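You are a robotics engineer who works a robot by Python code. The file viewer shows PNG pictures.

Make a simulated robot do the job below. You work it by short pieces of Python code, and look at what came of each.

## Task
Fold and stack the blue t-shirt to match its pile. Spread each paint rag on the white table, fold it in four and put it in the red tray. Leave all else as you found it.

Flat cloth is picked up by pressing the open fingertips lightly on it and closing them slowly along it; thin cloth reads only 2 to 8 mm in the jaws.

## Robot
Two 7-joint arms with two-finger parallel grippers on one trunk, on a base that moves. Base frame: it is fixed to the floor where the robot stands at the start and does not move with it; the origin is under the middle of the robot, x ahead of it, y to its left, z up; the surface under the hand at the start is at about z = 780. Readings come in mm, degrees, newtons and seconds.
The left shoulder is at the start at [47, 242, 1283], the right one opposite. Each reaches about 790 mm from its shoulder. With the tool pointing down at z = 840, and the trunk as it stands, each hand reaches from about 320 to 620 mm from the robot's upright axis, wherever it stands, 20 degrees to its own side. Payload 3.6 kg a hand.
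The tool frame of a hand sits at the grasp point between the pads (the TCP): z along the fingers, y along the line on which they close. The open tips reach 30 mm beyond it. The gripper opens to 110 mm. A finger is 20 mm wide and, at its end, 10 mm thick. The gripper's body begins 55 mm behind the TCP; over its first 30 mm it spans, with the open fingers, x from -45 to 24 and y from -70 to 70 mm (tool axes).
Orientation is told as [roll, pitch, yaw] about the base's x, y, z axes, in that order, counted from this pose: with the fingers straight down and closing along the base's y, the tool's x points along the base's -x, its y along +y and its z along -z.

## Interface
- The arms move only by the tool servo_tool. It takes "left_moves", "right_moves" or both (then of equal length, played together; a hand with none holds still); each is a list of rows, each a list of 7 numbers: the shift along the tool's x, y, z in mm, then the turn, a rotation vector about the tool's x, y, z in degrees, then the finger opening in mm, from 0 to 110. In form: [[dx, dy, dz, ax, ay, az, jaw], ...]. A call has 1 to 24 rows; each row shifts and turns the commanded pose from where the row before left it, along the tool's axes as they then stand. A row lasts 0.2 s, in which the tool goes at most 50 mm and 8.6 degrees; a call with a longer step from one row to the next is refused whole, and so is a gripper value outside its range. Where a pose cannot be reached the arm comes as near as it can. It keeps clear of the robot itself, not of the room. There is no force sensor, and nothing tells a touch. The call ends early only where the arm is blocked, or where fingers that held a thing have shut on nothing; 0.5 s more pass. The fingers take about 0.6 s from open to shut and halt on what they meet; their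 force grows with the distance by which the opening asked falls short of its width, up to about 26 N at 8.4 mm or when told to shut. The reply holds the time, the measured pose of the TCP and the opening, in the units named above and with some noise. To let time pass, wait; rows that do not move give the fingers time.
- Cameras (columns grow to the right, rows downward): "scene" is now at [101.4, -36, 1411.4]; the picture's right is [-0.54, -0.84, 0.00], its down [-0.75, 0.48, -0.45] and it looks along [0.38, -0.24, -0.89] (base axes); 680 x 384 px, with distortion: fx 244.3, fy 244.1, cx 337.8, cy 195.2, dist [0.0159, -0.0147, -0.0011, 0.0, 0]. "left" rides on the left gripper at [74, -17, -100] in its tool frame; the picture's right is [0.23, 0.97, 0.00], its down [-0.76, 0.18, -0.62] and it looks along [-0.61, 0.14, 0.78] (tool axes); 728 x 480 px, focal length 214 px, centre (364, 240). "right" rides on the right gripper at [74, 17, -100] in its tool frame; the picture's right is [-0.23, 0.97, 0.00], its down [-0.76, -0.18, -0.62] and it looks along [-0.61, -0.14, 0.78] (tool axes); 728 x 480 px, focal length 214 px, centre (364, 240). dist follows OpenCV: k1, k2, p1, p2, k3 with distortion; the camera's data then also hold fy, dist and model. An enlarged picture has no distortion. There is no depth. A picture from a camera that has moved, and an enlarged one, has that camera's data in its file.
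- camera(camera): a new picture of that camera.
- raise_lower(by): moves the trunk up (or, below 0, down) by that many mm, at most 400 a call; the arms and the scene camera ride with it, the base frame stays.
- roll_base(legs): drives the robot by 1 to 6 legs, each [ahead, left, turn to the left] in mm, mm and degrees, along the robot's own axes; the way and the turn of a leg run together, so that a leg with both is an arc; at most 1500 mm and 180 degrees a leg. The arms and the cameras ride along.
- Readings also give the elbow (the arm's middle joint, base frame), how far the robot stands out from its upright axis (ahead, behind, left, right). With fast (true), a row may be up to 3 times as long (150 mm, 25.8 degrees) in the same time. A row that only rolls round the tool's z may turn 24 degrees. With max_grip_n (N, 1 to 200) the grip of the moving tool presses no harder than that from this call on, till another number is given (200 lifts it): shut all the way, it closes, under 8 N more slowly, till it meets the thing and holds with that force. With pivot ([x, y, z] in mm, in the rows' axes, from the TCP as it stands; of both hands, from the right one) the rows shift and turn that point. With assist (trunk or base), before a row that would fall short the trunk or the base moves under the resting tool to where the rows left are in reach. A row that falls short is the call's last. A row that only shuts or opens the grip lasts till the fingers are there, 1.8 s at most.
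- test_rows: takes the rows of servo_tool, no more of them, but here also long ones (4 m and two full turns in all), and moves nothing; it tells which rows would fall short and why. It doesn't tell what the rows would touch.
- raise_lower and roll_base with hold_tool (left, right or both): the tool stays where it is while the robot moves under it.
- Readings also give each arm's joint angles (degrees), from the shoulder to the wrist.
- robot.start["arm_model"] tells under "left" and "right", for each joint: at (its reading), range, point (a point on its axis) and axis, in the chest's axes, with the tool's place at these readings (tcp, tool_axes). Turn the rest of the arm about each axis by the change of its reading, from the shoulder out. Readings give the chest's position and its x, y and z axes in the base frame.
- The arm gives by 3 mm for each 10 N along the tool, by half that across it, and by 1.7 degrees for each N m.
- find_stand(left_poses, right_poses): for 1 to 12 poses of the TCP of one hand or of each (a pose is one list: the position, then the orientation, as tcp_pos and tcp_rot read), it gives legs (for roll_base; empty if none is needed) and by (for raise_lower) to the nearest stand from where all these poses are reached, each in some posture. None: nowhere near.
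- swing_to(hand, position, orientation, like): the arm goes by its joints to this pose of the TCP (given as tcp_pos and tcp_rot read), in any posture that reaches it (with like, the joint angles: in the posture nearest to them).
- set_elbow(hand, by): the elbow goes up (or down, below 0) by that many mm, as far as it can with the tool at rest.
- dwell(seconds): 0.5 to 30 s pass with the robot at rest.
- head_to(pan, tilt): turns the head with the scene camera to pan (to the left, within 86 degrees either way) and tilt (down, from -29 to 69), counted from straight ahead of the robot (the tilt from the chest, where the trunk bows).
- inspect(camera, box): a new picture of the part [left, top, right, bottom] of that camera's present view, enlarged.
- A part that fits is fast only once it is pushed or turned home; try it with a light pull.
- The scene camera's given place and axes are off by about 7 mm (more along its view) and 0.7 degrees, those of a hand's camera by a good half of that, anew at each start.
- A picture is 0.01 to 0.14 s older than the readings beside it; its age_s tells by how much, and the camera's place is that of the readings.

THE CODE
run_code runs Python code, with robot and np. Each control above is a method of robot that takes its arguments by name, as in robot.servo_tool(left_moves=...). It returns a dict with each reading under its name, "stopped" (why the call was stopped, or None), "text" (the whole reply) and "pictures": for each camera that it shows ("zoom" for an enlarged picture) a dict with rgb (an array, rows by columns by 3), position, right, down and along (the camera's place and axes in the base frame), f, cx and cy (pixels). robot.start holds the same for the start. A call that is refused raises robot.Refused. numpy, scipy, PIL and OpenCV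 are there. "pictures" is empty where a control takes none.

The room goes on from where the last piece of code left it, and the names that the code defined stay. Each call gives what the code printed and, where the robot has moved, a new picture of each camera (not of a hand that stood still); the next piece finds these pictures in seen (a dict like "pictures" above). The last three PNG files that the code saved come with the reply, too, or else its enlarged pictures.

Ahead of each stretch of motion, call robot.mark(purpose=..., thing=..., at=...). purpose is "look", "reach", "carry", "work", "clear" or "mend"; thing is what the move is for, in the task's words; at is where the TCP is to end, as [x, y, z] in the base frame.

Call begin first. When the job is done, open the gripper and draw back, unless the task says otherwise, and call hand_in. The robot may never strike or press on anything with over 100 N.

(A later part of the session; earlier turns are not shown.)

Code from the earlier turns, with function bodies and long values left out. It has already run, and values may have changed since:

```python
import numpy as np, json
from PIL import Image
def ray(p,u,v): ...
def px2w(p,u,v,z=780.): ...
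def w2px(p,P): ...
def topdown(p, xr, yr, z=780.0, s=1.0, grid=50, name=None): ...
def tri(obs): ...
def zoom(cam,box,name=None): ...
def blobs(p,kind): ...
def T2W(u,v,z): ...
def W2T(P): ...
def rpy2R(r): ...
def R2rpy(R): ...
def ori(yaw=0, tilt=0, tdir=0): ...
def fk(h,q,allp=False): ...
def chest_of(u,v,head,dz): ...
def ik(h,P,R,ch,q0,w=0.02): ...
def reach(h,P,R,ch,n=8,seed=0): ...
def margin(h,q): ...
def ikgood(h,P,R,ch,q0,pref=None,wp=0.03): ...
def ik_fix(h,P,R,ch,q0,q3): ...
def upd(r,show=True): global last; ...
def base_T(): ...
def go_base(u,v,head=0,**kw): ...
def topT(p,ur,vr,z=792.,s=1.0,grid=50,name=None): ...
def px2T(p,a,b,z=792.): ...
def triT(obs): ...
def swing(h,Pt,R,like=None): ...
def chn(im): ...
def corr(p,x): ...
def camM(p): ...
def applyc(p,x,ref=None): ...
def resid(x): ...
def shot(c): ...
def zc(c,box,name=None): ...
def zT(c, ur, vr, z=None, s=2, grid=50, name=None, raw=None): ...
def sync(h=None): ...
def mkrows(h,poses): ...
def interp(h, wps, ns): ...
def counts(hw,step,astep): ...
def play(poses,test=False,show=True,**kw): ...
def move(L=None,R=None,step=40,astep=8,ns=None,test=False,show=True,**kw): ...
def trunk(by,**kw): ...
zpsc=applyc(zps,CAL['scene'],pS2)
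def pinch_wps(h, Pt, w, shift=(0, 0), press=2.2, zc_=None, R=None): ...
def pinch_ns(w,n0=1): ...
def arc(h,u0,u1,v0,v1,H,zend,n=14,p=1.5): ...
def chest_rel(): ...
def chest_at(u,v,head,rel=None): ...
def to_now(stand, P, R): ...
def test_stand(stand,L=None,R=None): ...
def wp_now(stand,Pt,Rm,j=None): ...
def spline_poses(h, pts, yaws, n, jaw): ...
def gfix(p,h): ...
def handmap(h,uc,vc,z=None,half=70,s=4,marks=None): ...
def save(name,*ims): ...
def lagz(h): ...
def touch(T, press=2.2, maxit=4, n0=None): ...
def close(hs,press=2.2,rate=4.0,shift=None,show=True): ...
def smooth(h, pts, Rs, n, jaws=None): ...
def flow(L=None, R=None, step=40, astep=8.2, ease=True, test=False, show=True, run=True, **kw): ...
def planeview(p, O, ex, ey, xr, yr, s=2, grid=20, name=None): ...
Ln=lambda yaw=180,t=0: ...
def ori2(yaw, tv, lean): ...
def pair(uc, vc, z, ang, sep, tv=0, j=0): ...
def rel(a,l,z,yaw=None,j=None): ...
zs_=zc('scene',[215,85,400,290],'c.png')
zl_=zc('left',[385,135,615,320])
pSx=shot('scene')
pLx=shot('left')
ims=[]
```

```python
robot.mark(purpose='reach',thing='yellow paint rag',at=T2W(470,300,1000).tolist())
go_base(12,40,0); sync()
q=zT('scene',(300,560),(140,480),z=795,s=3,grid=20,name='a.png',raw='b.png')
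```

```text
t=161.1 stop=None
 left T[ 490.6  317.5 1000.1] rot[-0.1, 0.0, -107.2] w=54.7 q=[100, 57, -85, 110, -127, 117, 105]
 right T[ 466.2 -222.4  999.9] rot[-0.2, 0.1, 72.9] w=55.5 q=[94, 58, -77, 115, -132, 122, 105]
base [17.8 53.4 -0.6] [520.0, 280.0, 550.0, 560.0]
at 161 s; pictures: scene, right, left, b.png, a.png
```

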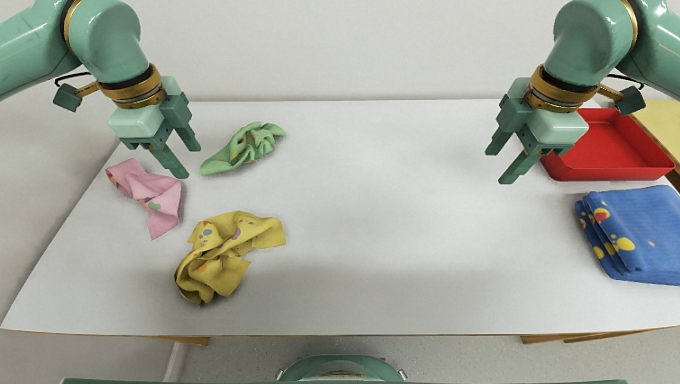

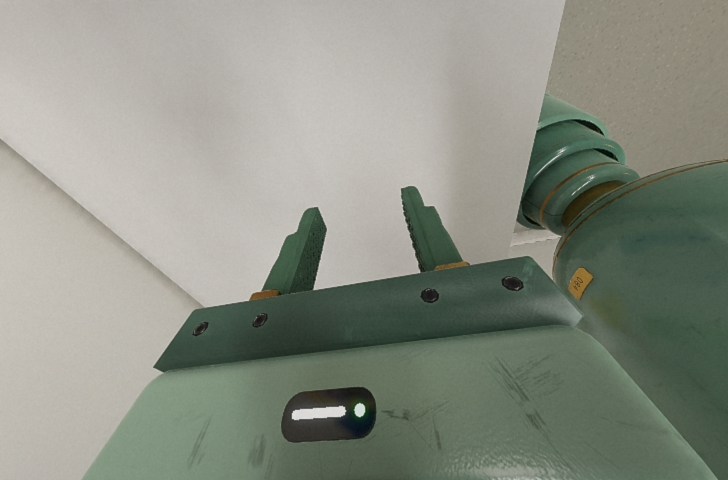

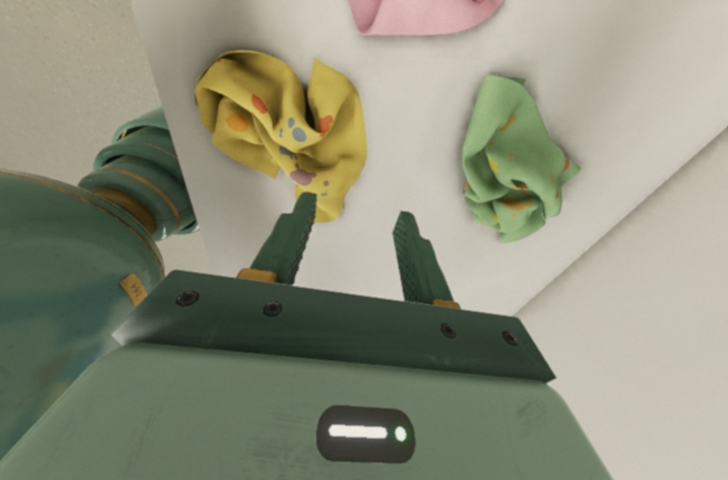

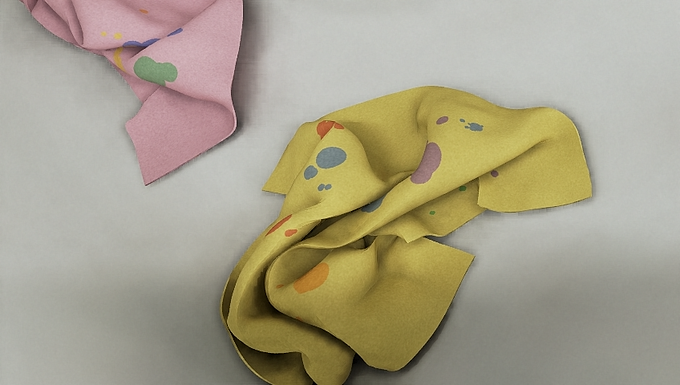

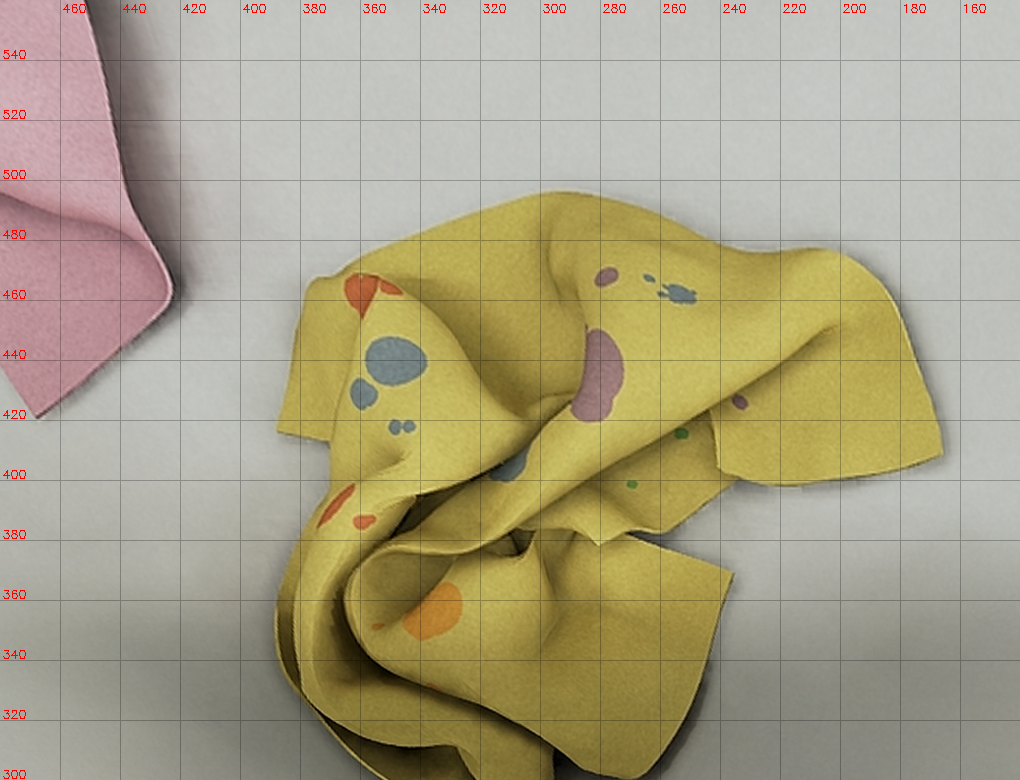

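```python
ys=zc('scene',[165,200,295,312]); yl=zc('left',[185,35,385,235])
def big(p,name,f=2): 
    im=p['rgb'] if isinstance(p,dict) else p
    Image.fromarray(im).resize((int(im.shape[1]*f),int(im.shape[0]*f)),Image.LANCZOS).save(name)
big(ys,'a.png'); big(yl,'b.png')
y2=zc('scene',[168,255,250,312]); big(y2,'c.png',1.6)
```

```text
at 161 s; pictures: a.png, b.png, c.png
```

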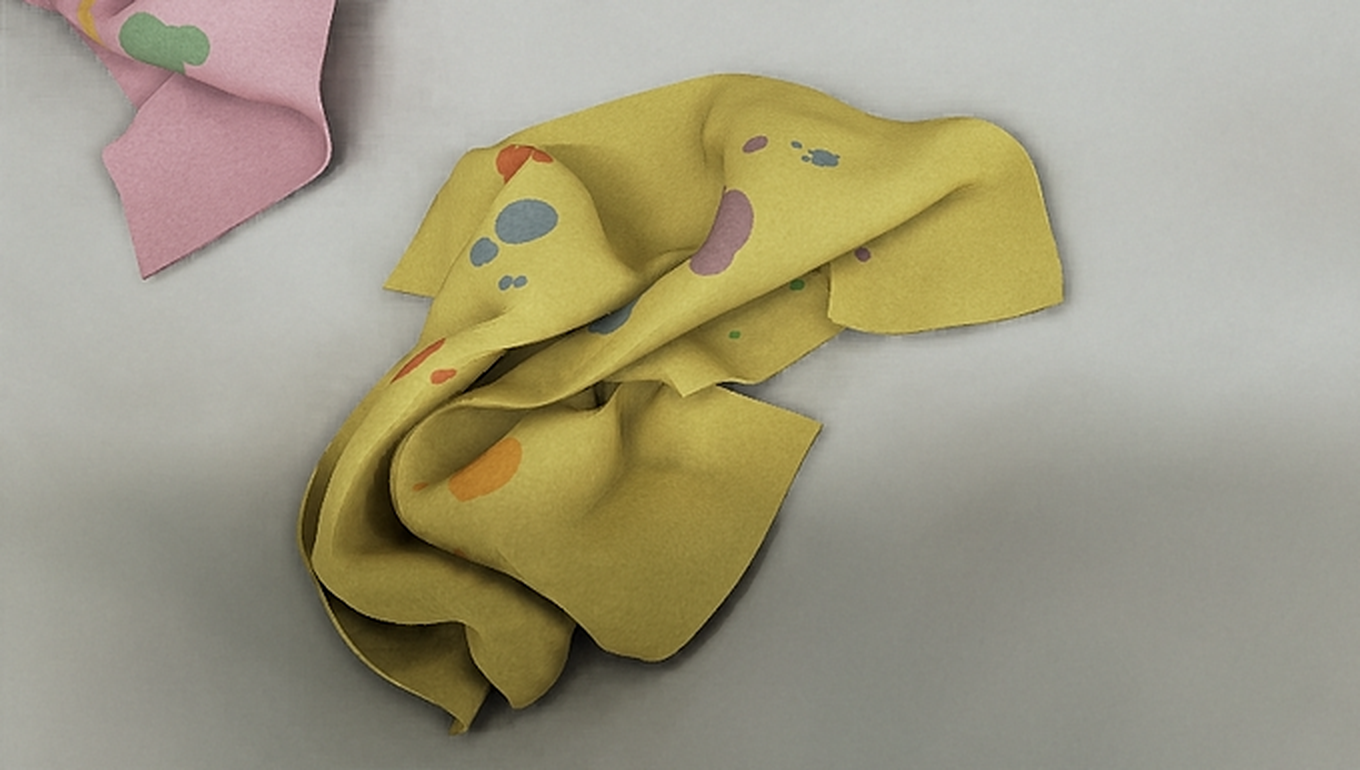

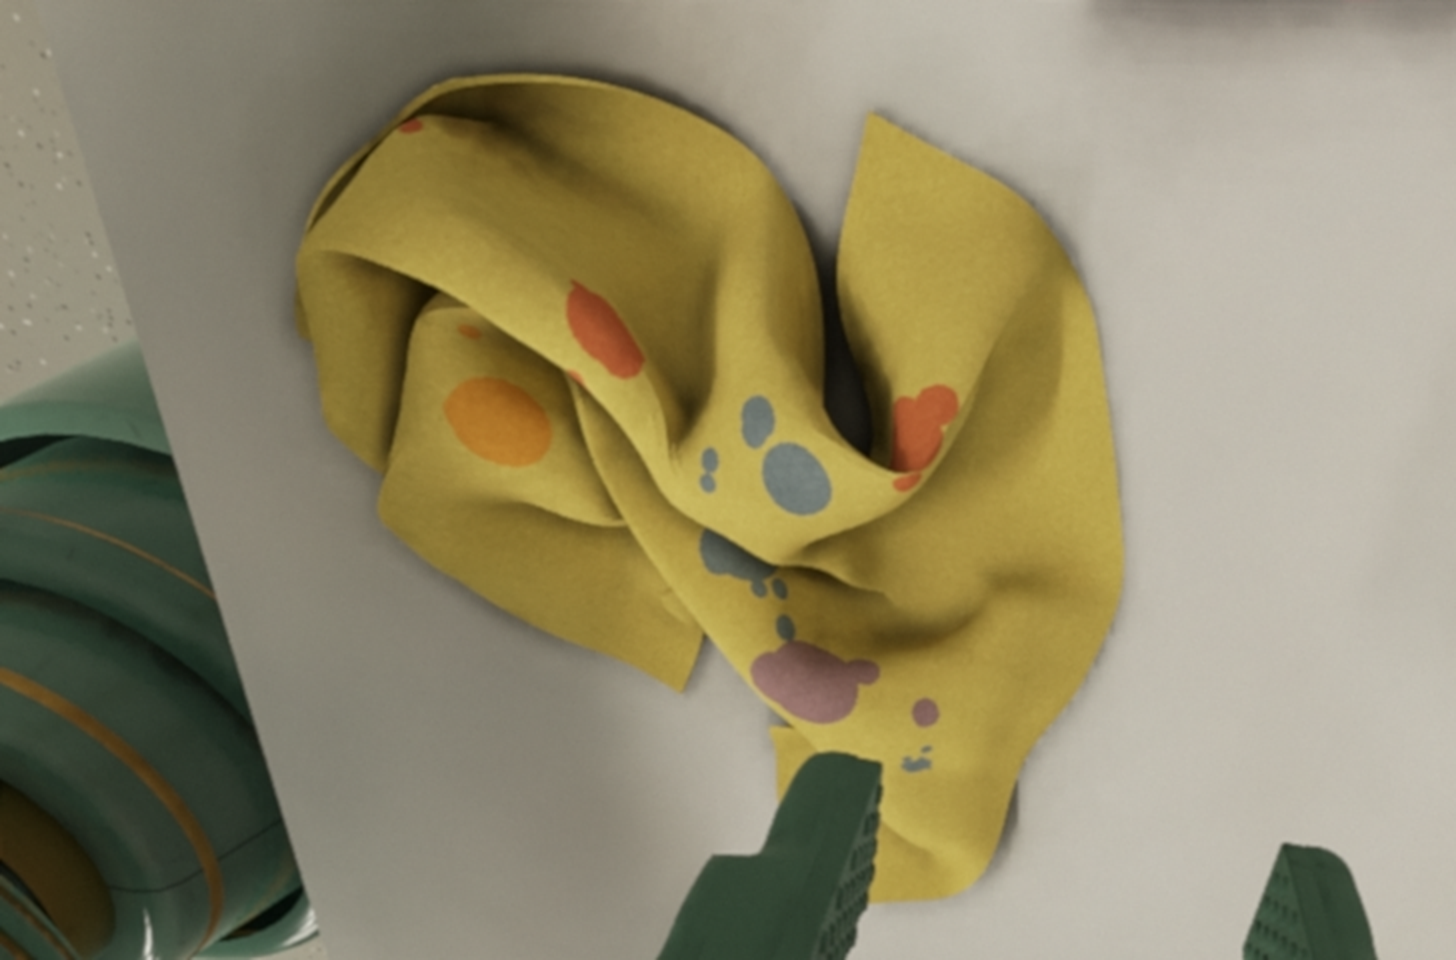

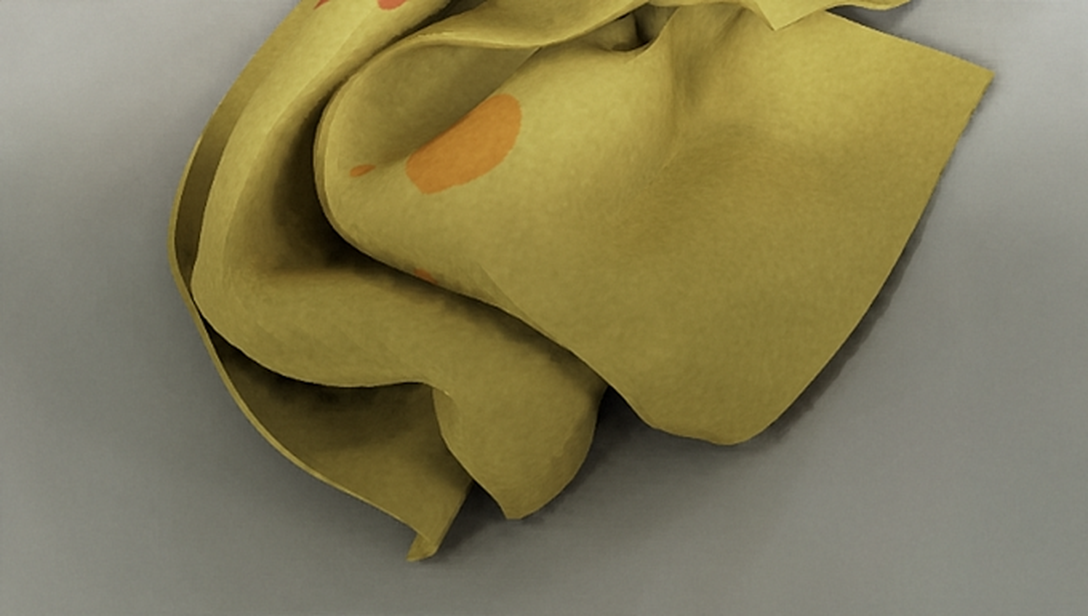

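```python
print('A',triT([(ys,385/2,289/2),(yl,873/2,112/2)]),'C',triT([(ys,822/2,427/2),(yl,683/2,692/2)]))
print('orange ridge',triT([(ys,540/2,152/2),(yl,905/2,482/2)]),'blue',triT([(ys,527/2,221/2),(yl,797/2,478/2)]),'purple small',triT([(ys,755/2,144/2),(yl,925/2,712/2)]),'kink',triT([(ys,832/2,320/2),(yl,771/2,728/2)]))
i1=topT(yl,(250,520),(140,430),784,2.5,20); i2=topT(ys,(250,520),(140,430),784,2.5,20); save('a.png',i1,i2)
```

```text
A (array([421.8, 393.7, 783.5]), array([1.2, 1.2])) C (array([373.6, 239.3, 782.1]), array([1.3, 1.3]))
orange ridge (array([444.2, 327.4, 833.7]), array([0., 0.])) blue (array([419.5, 323.4, 835.2]), array([0.3, 0.3])) purple small (array([453.6, 265.9, 820.5]), array([0.3, 0.3])) kink (array([404.2, 238.7, 794.1]), array([1., 1.]))
at 161 s; pictures: a.png
```

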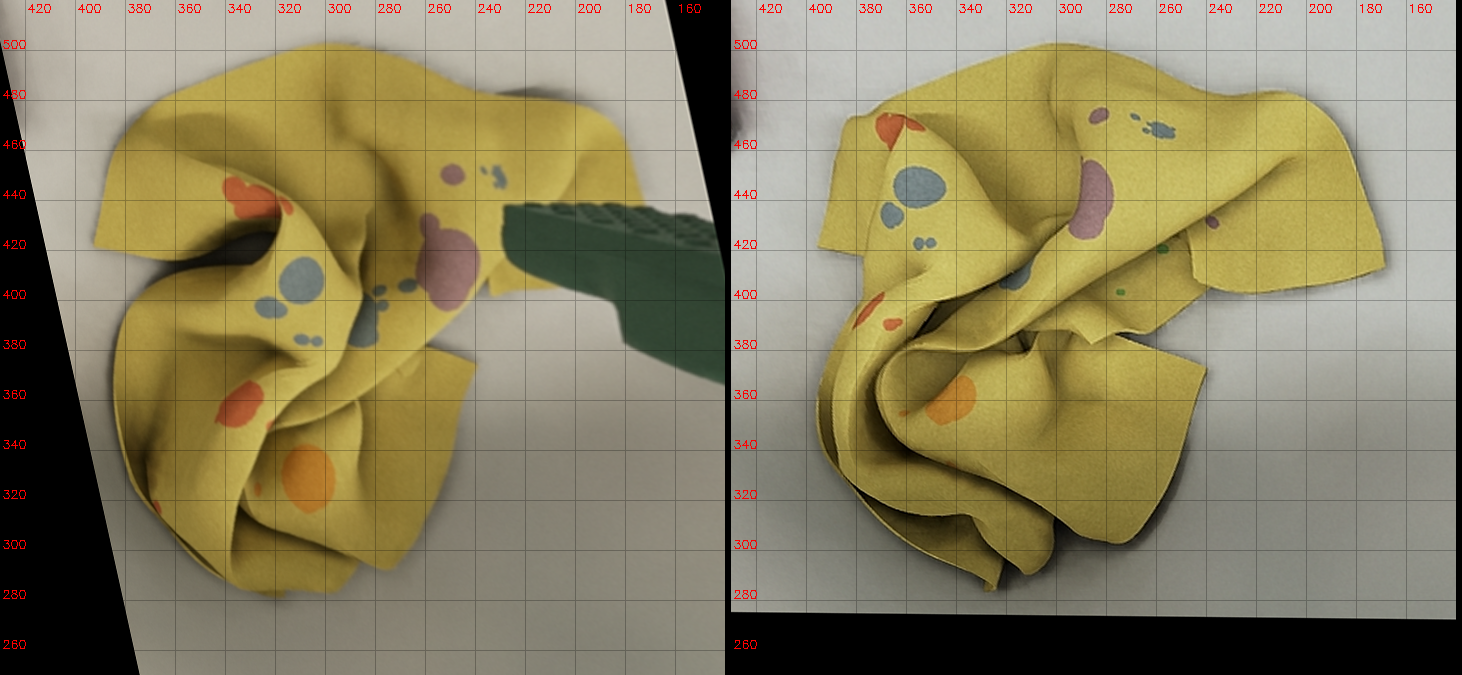

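```python
def corner(Pt,bis,d=26): return (Pt[0]+d*np.cos(np.radians(bis)),Pt[1]+d*np.sin(np.radians(bis)))
gA=corner((421,393),-55); gB=corner((413,168),61); print(gA,gB)
Lw=[((*gA,870),ori(-145),30),((*gA,812),None,30),((*gA,900),ori(-160),0),((400,330,1020),ori(-200),0),((335,200,1130),ori(-225),0),((620,200,830),ori(-225),0)]
Rw=[((*gB,870),ori(151),30),((*gB,810),None,30),((420,150,900),ori(160),0),((400,70,1020),ori(200),0),((335,-80,1130),ori(225),0),((620,-80,830),ori(225),0)]
move(L=Lw,R=Rw,ns=[4]*6,test=True)
for vb in (120,160):
    print(vb); test_stand((15,vb,0),L=[(w[0],w[1] if w[1] is not None else ori(-145)) for w in Lw[:4]],R=[(w[0],w[1] if w[1] is not None else ori(151)) for w in Rw[:4]])
```

```text
(np.float64(435.9129873451272), np.float64(371.7020468484862)) (np.float64(425.60505012640476), np.float64(190.7401123856243))
every row is in reach
120
every row is in reach
160
every row is in reach
at 161 s; pictures: scene
```

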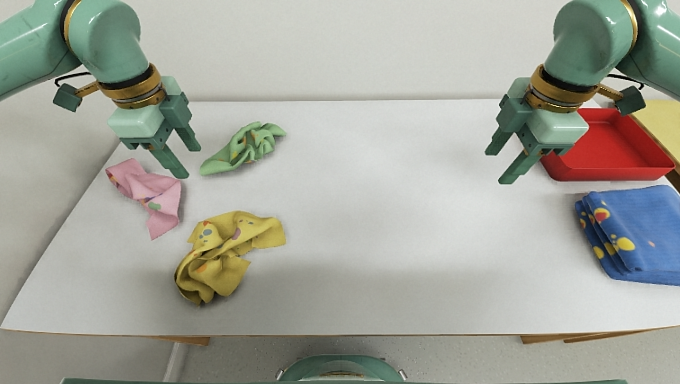

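```python
robot.mark(purpose='reach',thing='yellow paint rag',at=T2W(*gA,813).tolist())
flow(L=[((455,355,940),ori(-125),40),((*gA,890),ori(-145),30),((*gA,862),None,30)],R=[((440,60,940),ori(128),40),((425,182,890),ori(151),30),((*gB,860),None,30)],step=45)
save('a.png',handmap('left',*gA,z=784,half=55,s=5,marks=[gA]),handmap('right',*gB,z=781,half=55,s=5,marks=[gB]))
```

```text
t=164.6 stop=None
 left T[435.7 371.1 861.6] rot[-0.2, 0.1, -161.2] w=31.7 q=[85, 69, -95, 118, -131, 92, 60]
 right T[426.7 190.1 860.5] rot[-0.1, -0.1, 134.3] w=31.5 q=[84, -13, -94, 73, -136, 103, 84]
 lag {'left': [-0.2, -0.6, -0.4], 'right': [1.1, -0.6, 0.5]}
at 165 s; pictures: scene, right, left, a.png
```

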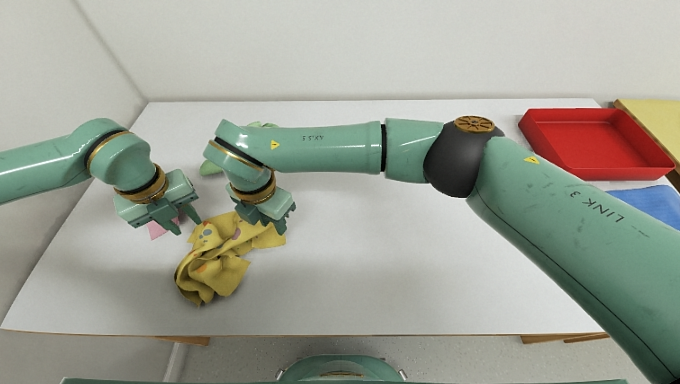

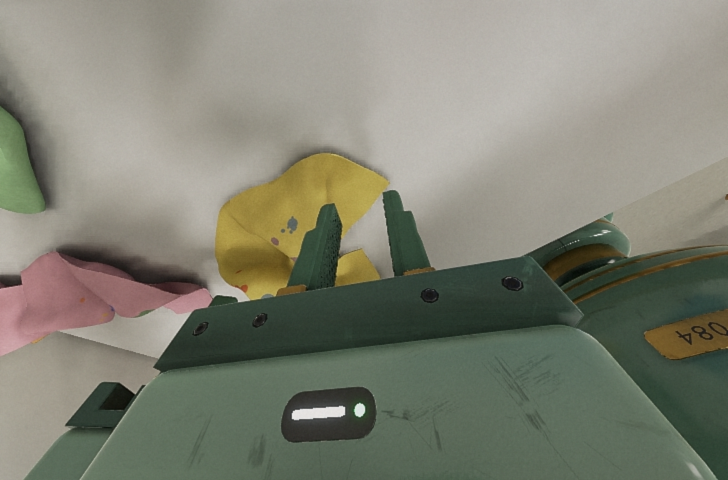

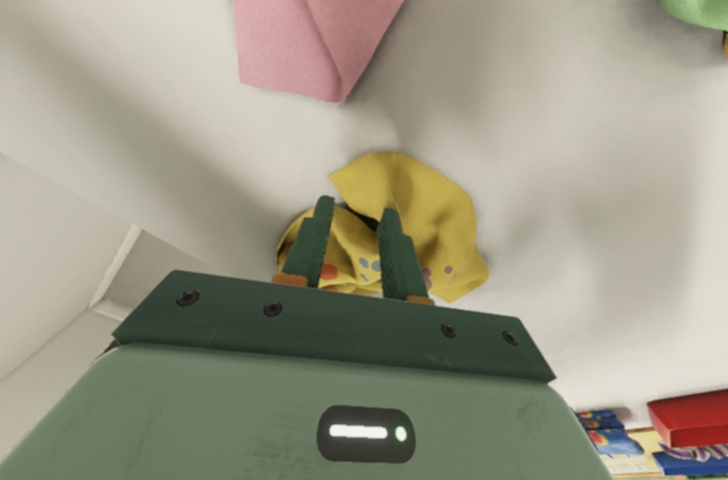

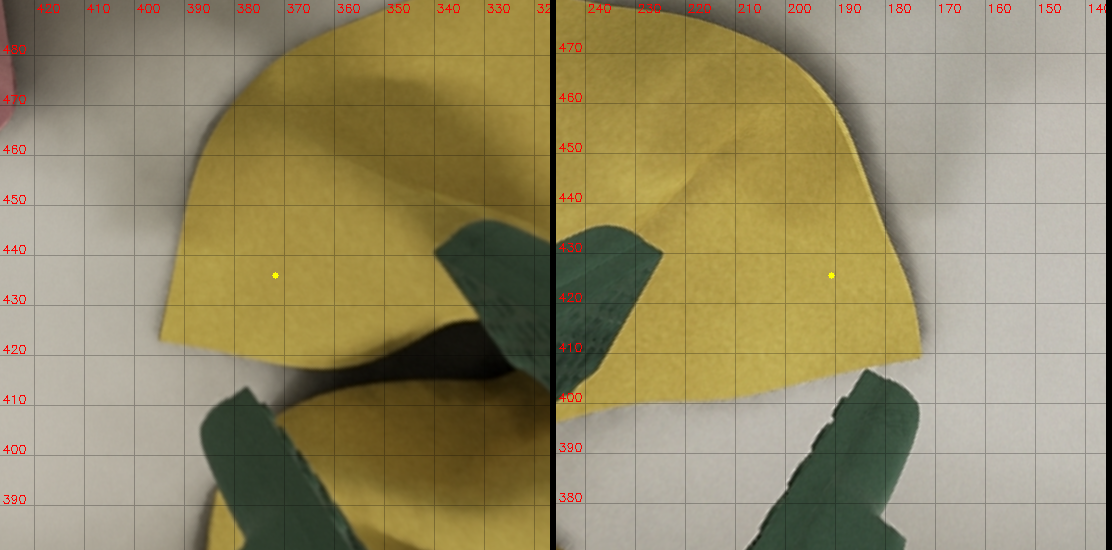

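```python
gA=corner((423,395),-55); gB=corner((409,173),58)
touch({'left':(*gA,813.6,ori(-145),31),'right':(*gB,810.8,ori(149),31)})
close(['left','right'],rate=3.6)
a=zc('right',[270,130,450,270],'a.png'); b=zc('left',[270,130,450,270],'b.png')
```

```text
z {'left': 813.9, 'right': 810.8} lag {'left': np.float64(2.9), 'right': np.float64(2.6)}
t=169.8 stop=None
 left T[437.7 373.2 814. ] rot[0.3, 0.1, -161.7] w=2.5 q=[81, 67, -98, 113, -132, 83, 62]
 right T[422.5 194.3 811.1] rot[-0.1, -0.2, 132.5] w=0.0 q=[79, -15, -97, 68, -138, 98, 86]
 lag {'left': [-0.2, -0.5, 1.4], 'right': [-0.3, -0.7, 1.6]}
at 170 s; pictures: scene, right, left, a.png, b.png
```

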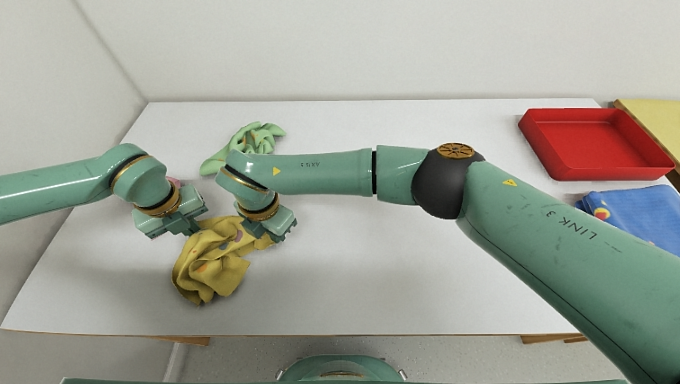

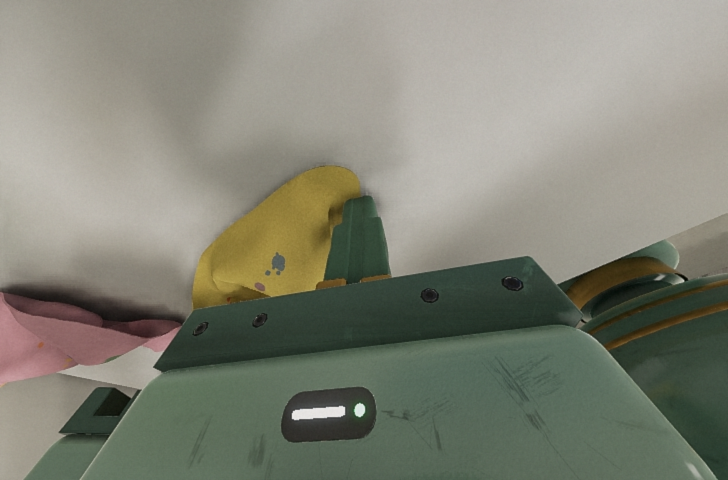

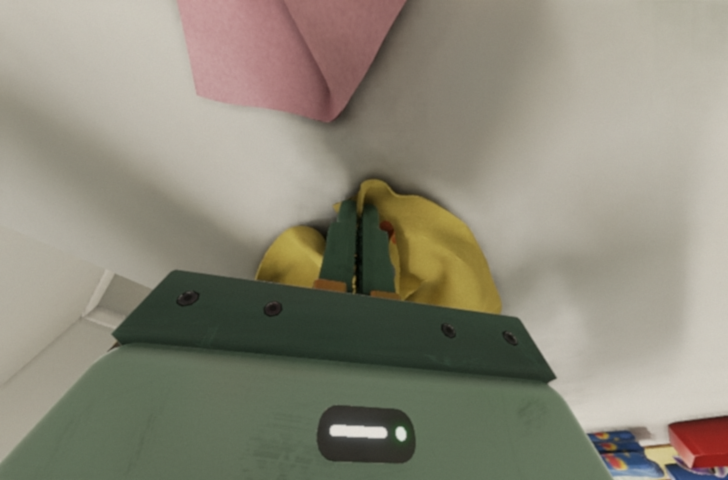

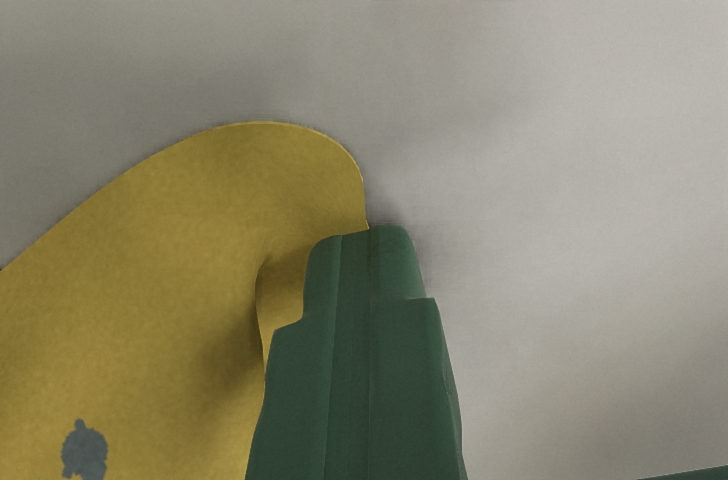

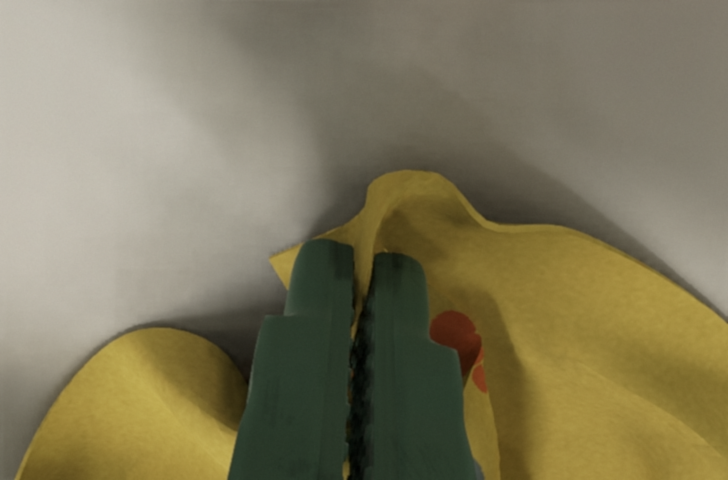

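```python
robot.mark(purpose='mend',thing='yellow paint rag',at=T2W(*gB,850).tolist())
move(R=[((*gB,826),None,0),((gB[0]-2,gB[1]-3,852),None,40)],ns=[1,3])
save('a.png',handmap('right',*gB,z=781,half=55,s=5,marks=[gB]))
a=zc('right',[250,120,450,270],'b.png')
```

```text
t=171.0 stop=None
 left T[437.7 373.2 814. ] rot[0.3, 0.1, -161.7] w=2.5 q=[81, 66, -98, 113, -132, 83, 62]
 right T[420.9 191.  852.6] rot[-0.2, -0.1, 132.5] w=40.1 q=[83, -13, -94, 74, -138, 103, 86]
 lag {'right': [0.1, -1.0, 0.6]}
at 171 s; pictures: scene, right, a.png, b.png
```

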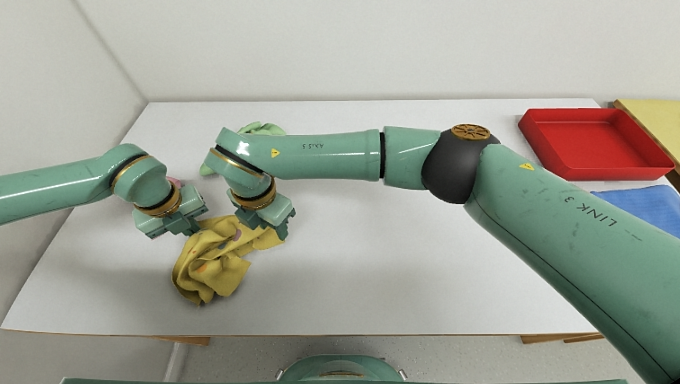

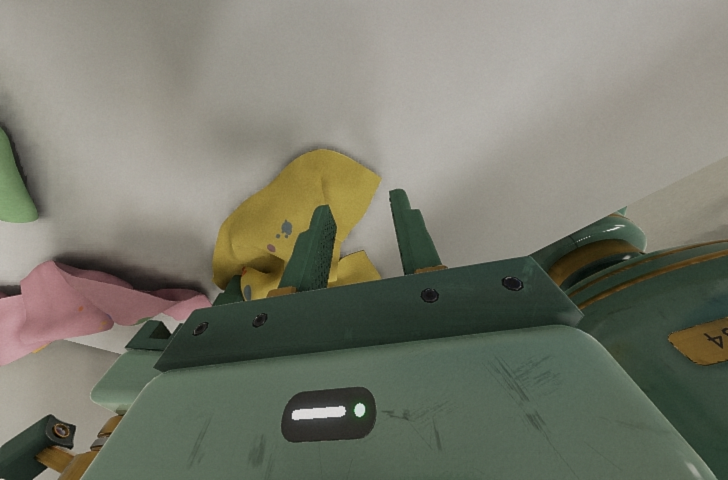

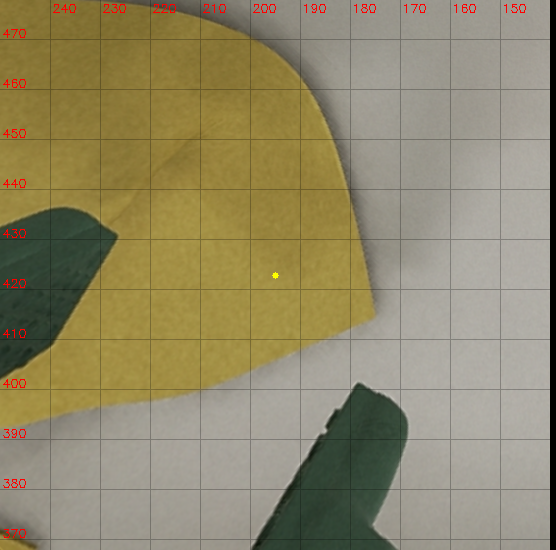

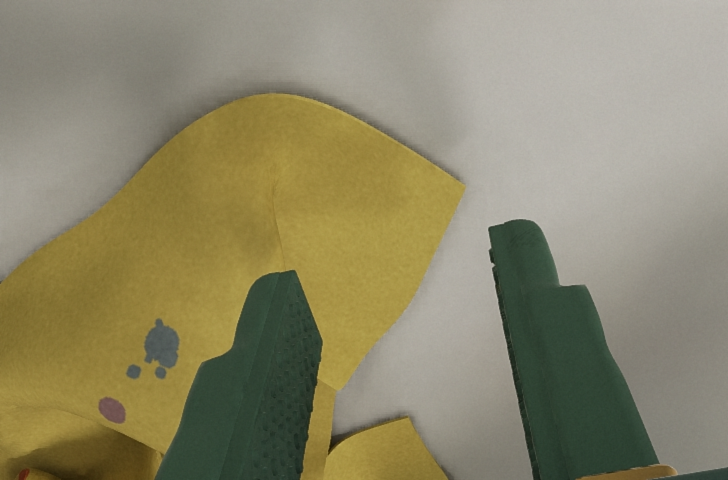

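```python
gB=corner((414.5,175),62,26)
touch({'right':(*gB,810.8,ori(152,0.7,242),34)},press=3.4)
close(['right'],press=3.4,rate=3.6)
a=zc('right',[270,130,450,270],'a.png')
```

```text
z {'right': 812.0} lag {'right': np.float64(5.0)}
t=174.6 stop=None
 left T[437.5 373.1 814.1] rot[0.2, 0.1, -161.7] w=2.5 q=[81, 66, -98, 113, -132, 83, 62]
 right T[427.3 198.  812. ] rot[0.5, 0.0, 135.8] w=7.4 q=[79, -16, -97, 65, -138, 98, 81]
 lag {'right': [0.6, 0.0, 2.5]}
at 175 s; pictures: scene, right, a.png
```

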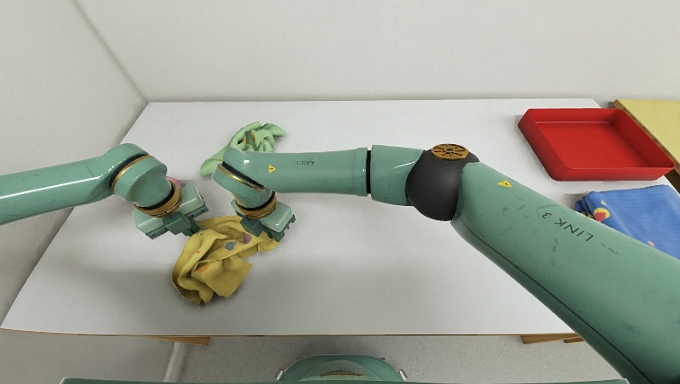

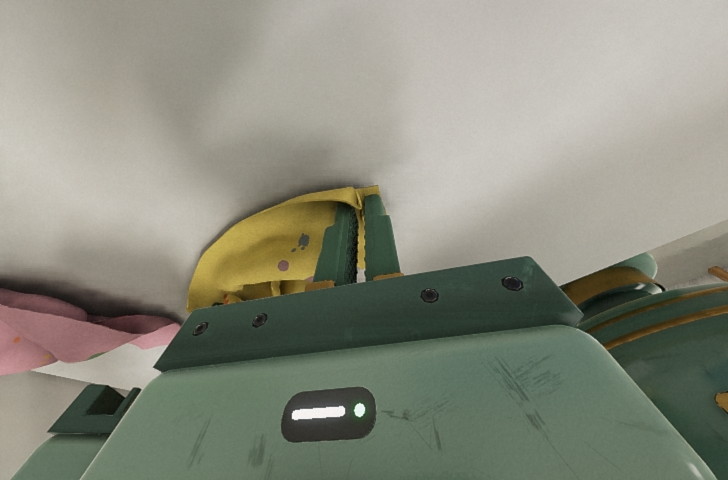

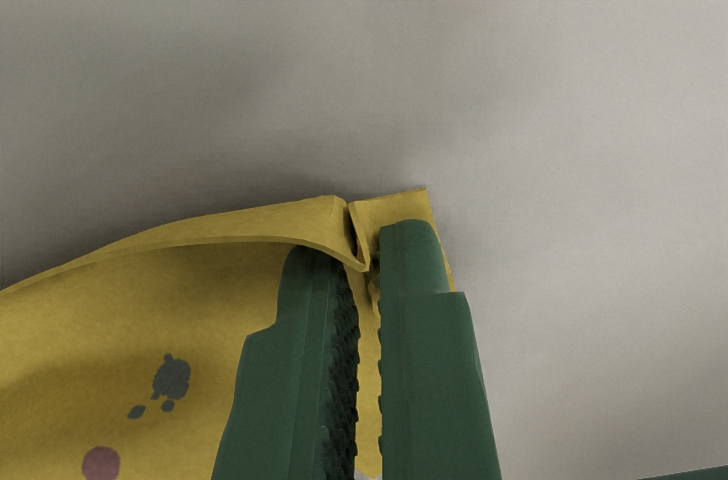

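```python
robot.mark(purpose='work',thing='yellow paint rag',at=T2W(335,165,1135).tolist())
flow(L=[((438,373,850),None,0),((425,350,950),ori(-175),0),((385,270,1075),ori(-210),0),((340,165,1138),ori(-225),0)],
     R=[((427,195,848),None,0),((420,158,947),ori(180),0),((385,62,1072),ori(212),0),((340,-50,1135),ori(225),0)],step=32,test=True)
b=zc('scene',[130,60,560,340],'b.png')
```

```text
every row is in reach
t=178.5 stop=None
 left T[ 339.8  164.  1138.1] rot[-0.1, 0.1, 118.5] w=2.5 q=[122, 36, -77, 128, -101, 122, 10]
 right T[ 341.   -51.2 1135. ] rot[-0.1, 0.2, -151.6] w=7.8 q=[121, 32, -77, 126, -103, 122, 11]
 lag {'left': [-0.2, -1.0, 0.1], 'right': [1.0, -1.2, 0.0]}
at 179 s; pictures: scene, right, left, b.png
```

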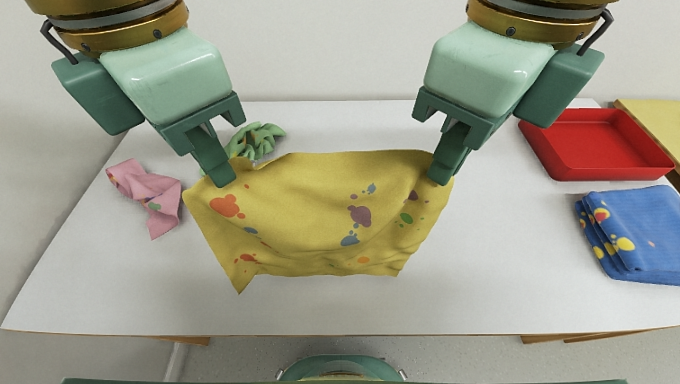

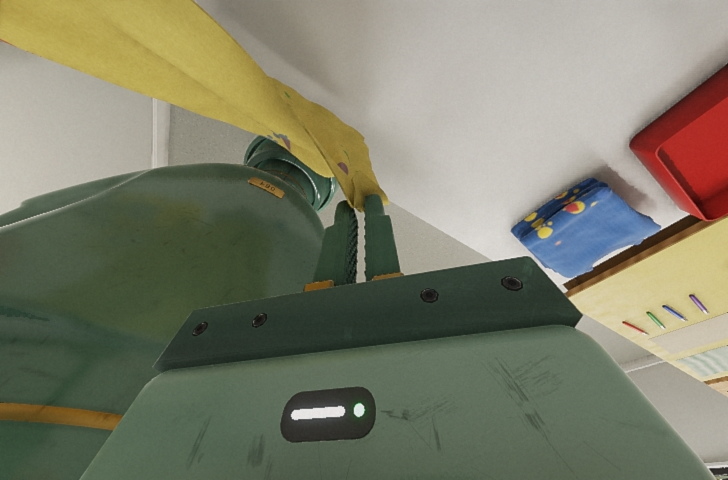

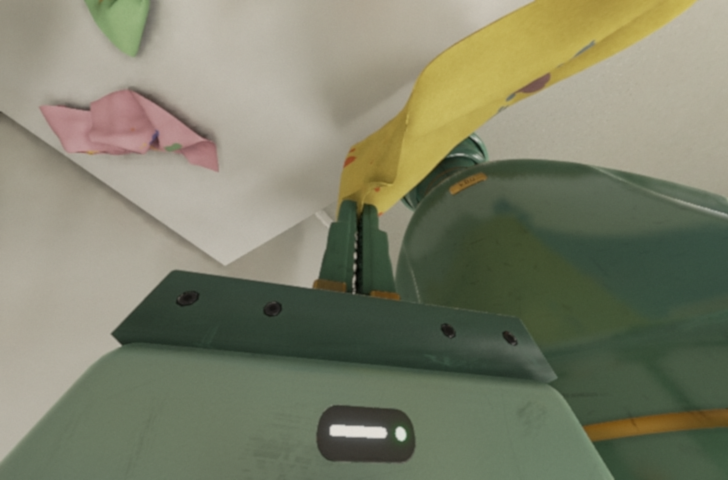

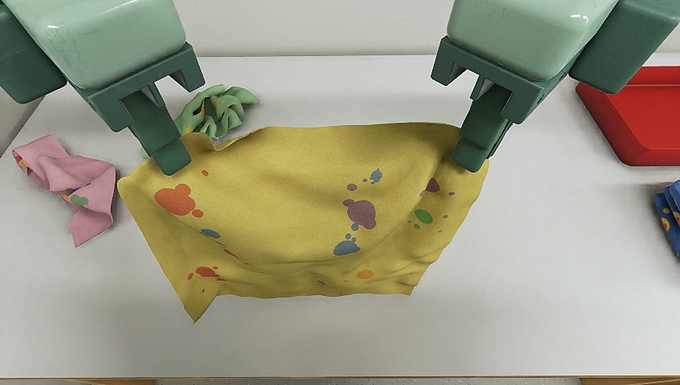

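```python
b=zc('scene',[170,130,470,310],'b.png')
planeview(b,(340,0,0),(0,-1,0),(0,0,1),(-260,160),(740,1160),s=2,name='a.png')
a=zc('right',[220,60,440,250],'c.png')
```

```text
at 180 s; pictures: b.png, a.png, c.png
```

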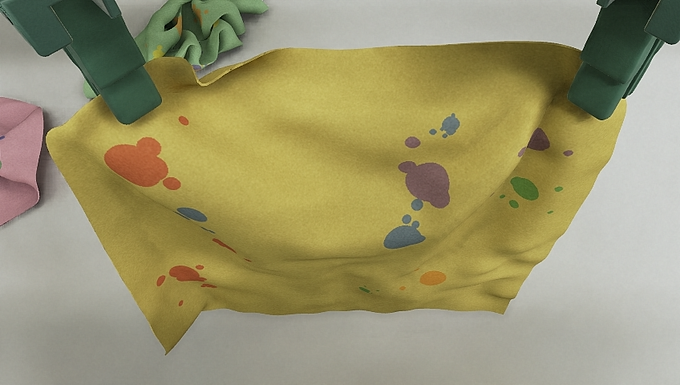

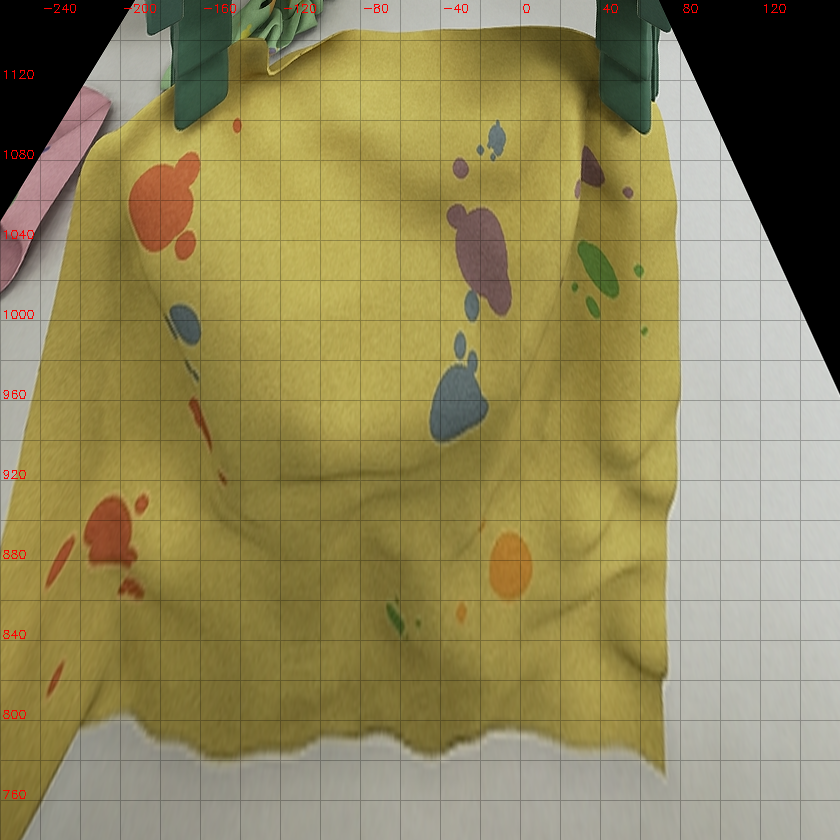

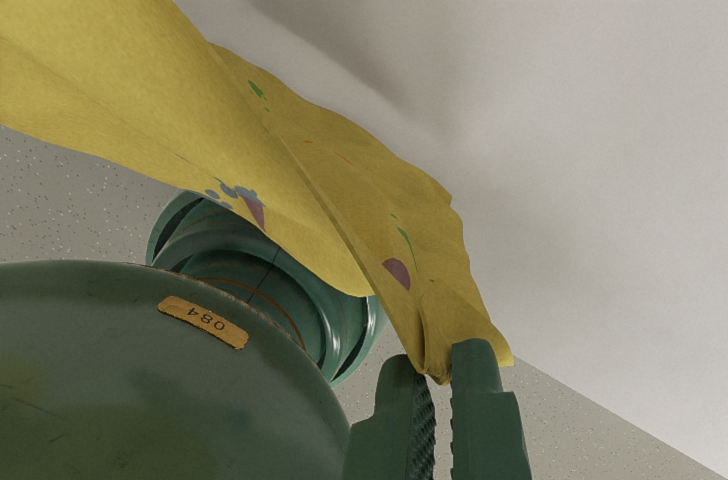

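```python
def lr(u,vc,z,sep,yl=-225,yr=225,j=0,tilt=0,tdir=0):
    return [((u,vc+sep/2,z+2.8),ori(yl,tilt,tdir),j),((u,vc-sep/2,z),ori(yr,tilt,tdir),j)]
def go2(seq,**kw): return flow(L=[w[0] for w in seq],R=[w[1] for w in seq],**kw)
go2([lr(318,25,1146,232),lr(300,5,1148,240)],step=18,test=True)
b=zc('scene',[170,130,540,360],'b.png')
```

```text
every row is in reach
t=182.0 stop=None
 left T[ 299.7  123.7 1150.5] rot[0.0, 0.1, 118.5] w=2.5 q=[123, 26, -72, 128, -97, 121, 23]
 right T[ 301.2 -115.5 1147.6] rot[-0.2, 0.1, -151.6] w=8.0 q=[123, 45, -71, 136, -97, 126, 7]
 lag {'left': [-0.3, -1.3, -0.3], 'right': [1.2, -0.5, -0.4]}
at 183 s; pictures: scene, right, left, b.png
```

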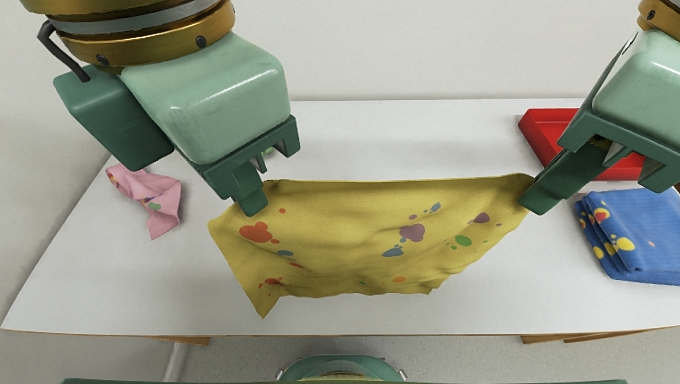

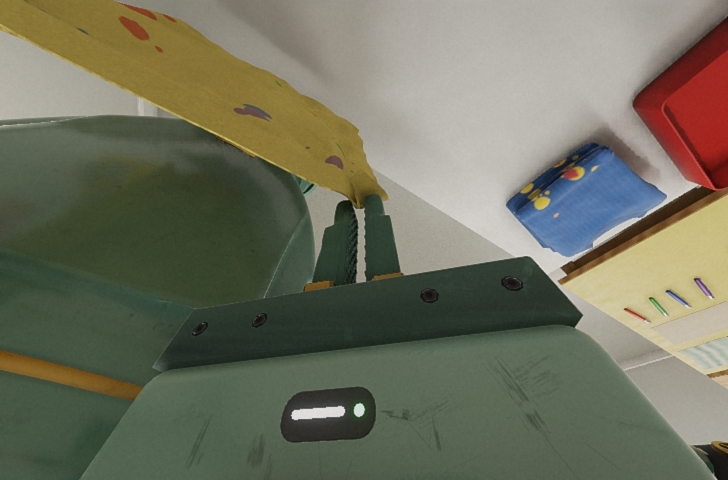

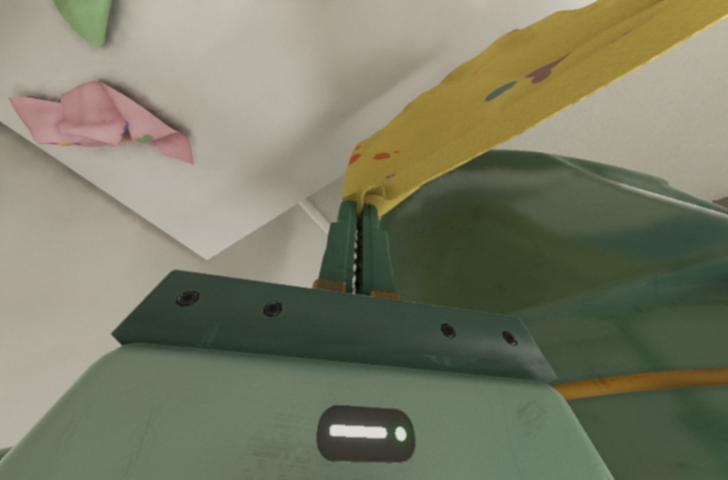

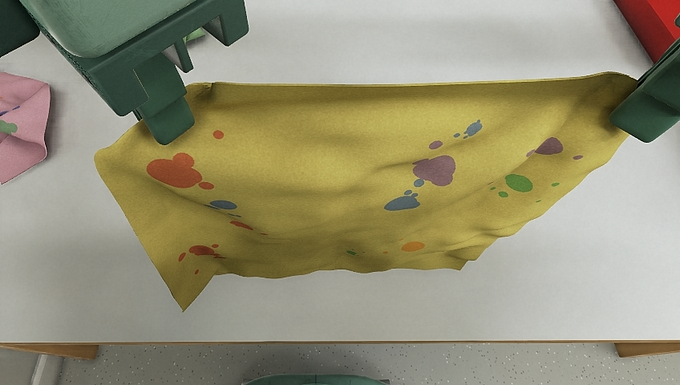

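```python
robot.mark(purpose='work',thing='yellow paint rag',at=T2W(630,5,820).tolist())
go2([lr(325,5,1128,240),lr(480,5,975,240),lr(600,5,852,240),lr(628,5,820,240)],step=26,test=True)
q=zT('scene',(270,720),(-220,240),z=783,s=2,grid=20,name='a.png')
```

```text
every row is in reach
t=187.4 stop=None
 left T[627.4 124.3 822.1] rot[0.1, 0.0, 118.5] w=2.5 q=[88, 6, -101, 48, -116, 87, -27]
 right T[ 628.1 -116.1  819.1] rot[-0.1, -0.2, -151.5] w=8.0 q=[87, 18, -97, 55, -120, 88, -33]
 lag {'left': [-0.6, -0.7, -0.7], 'right': [0.1, -1.1, -0.9]}
at 187 s; pictures: scene, right, left, a.png
```

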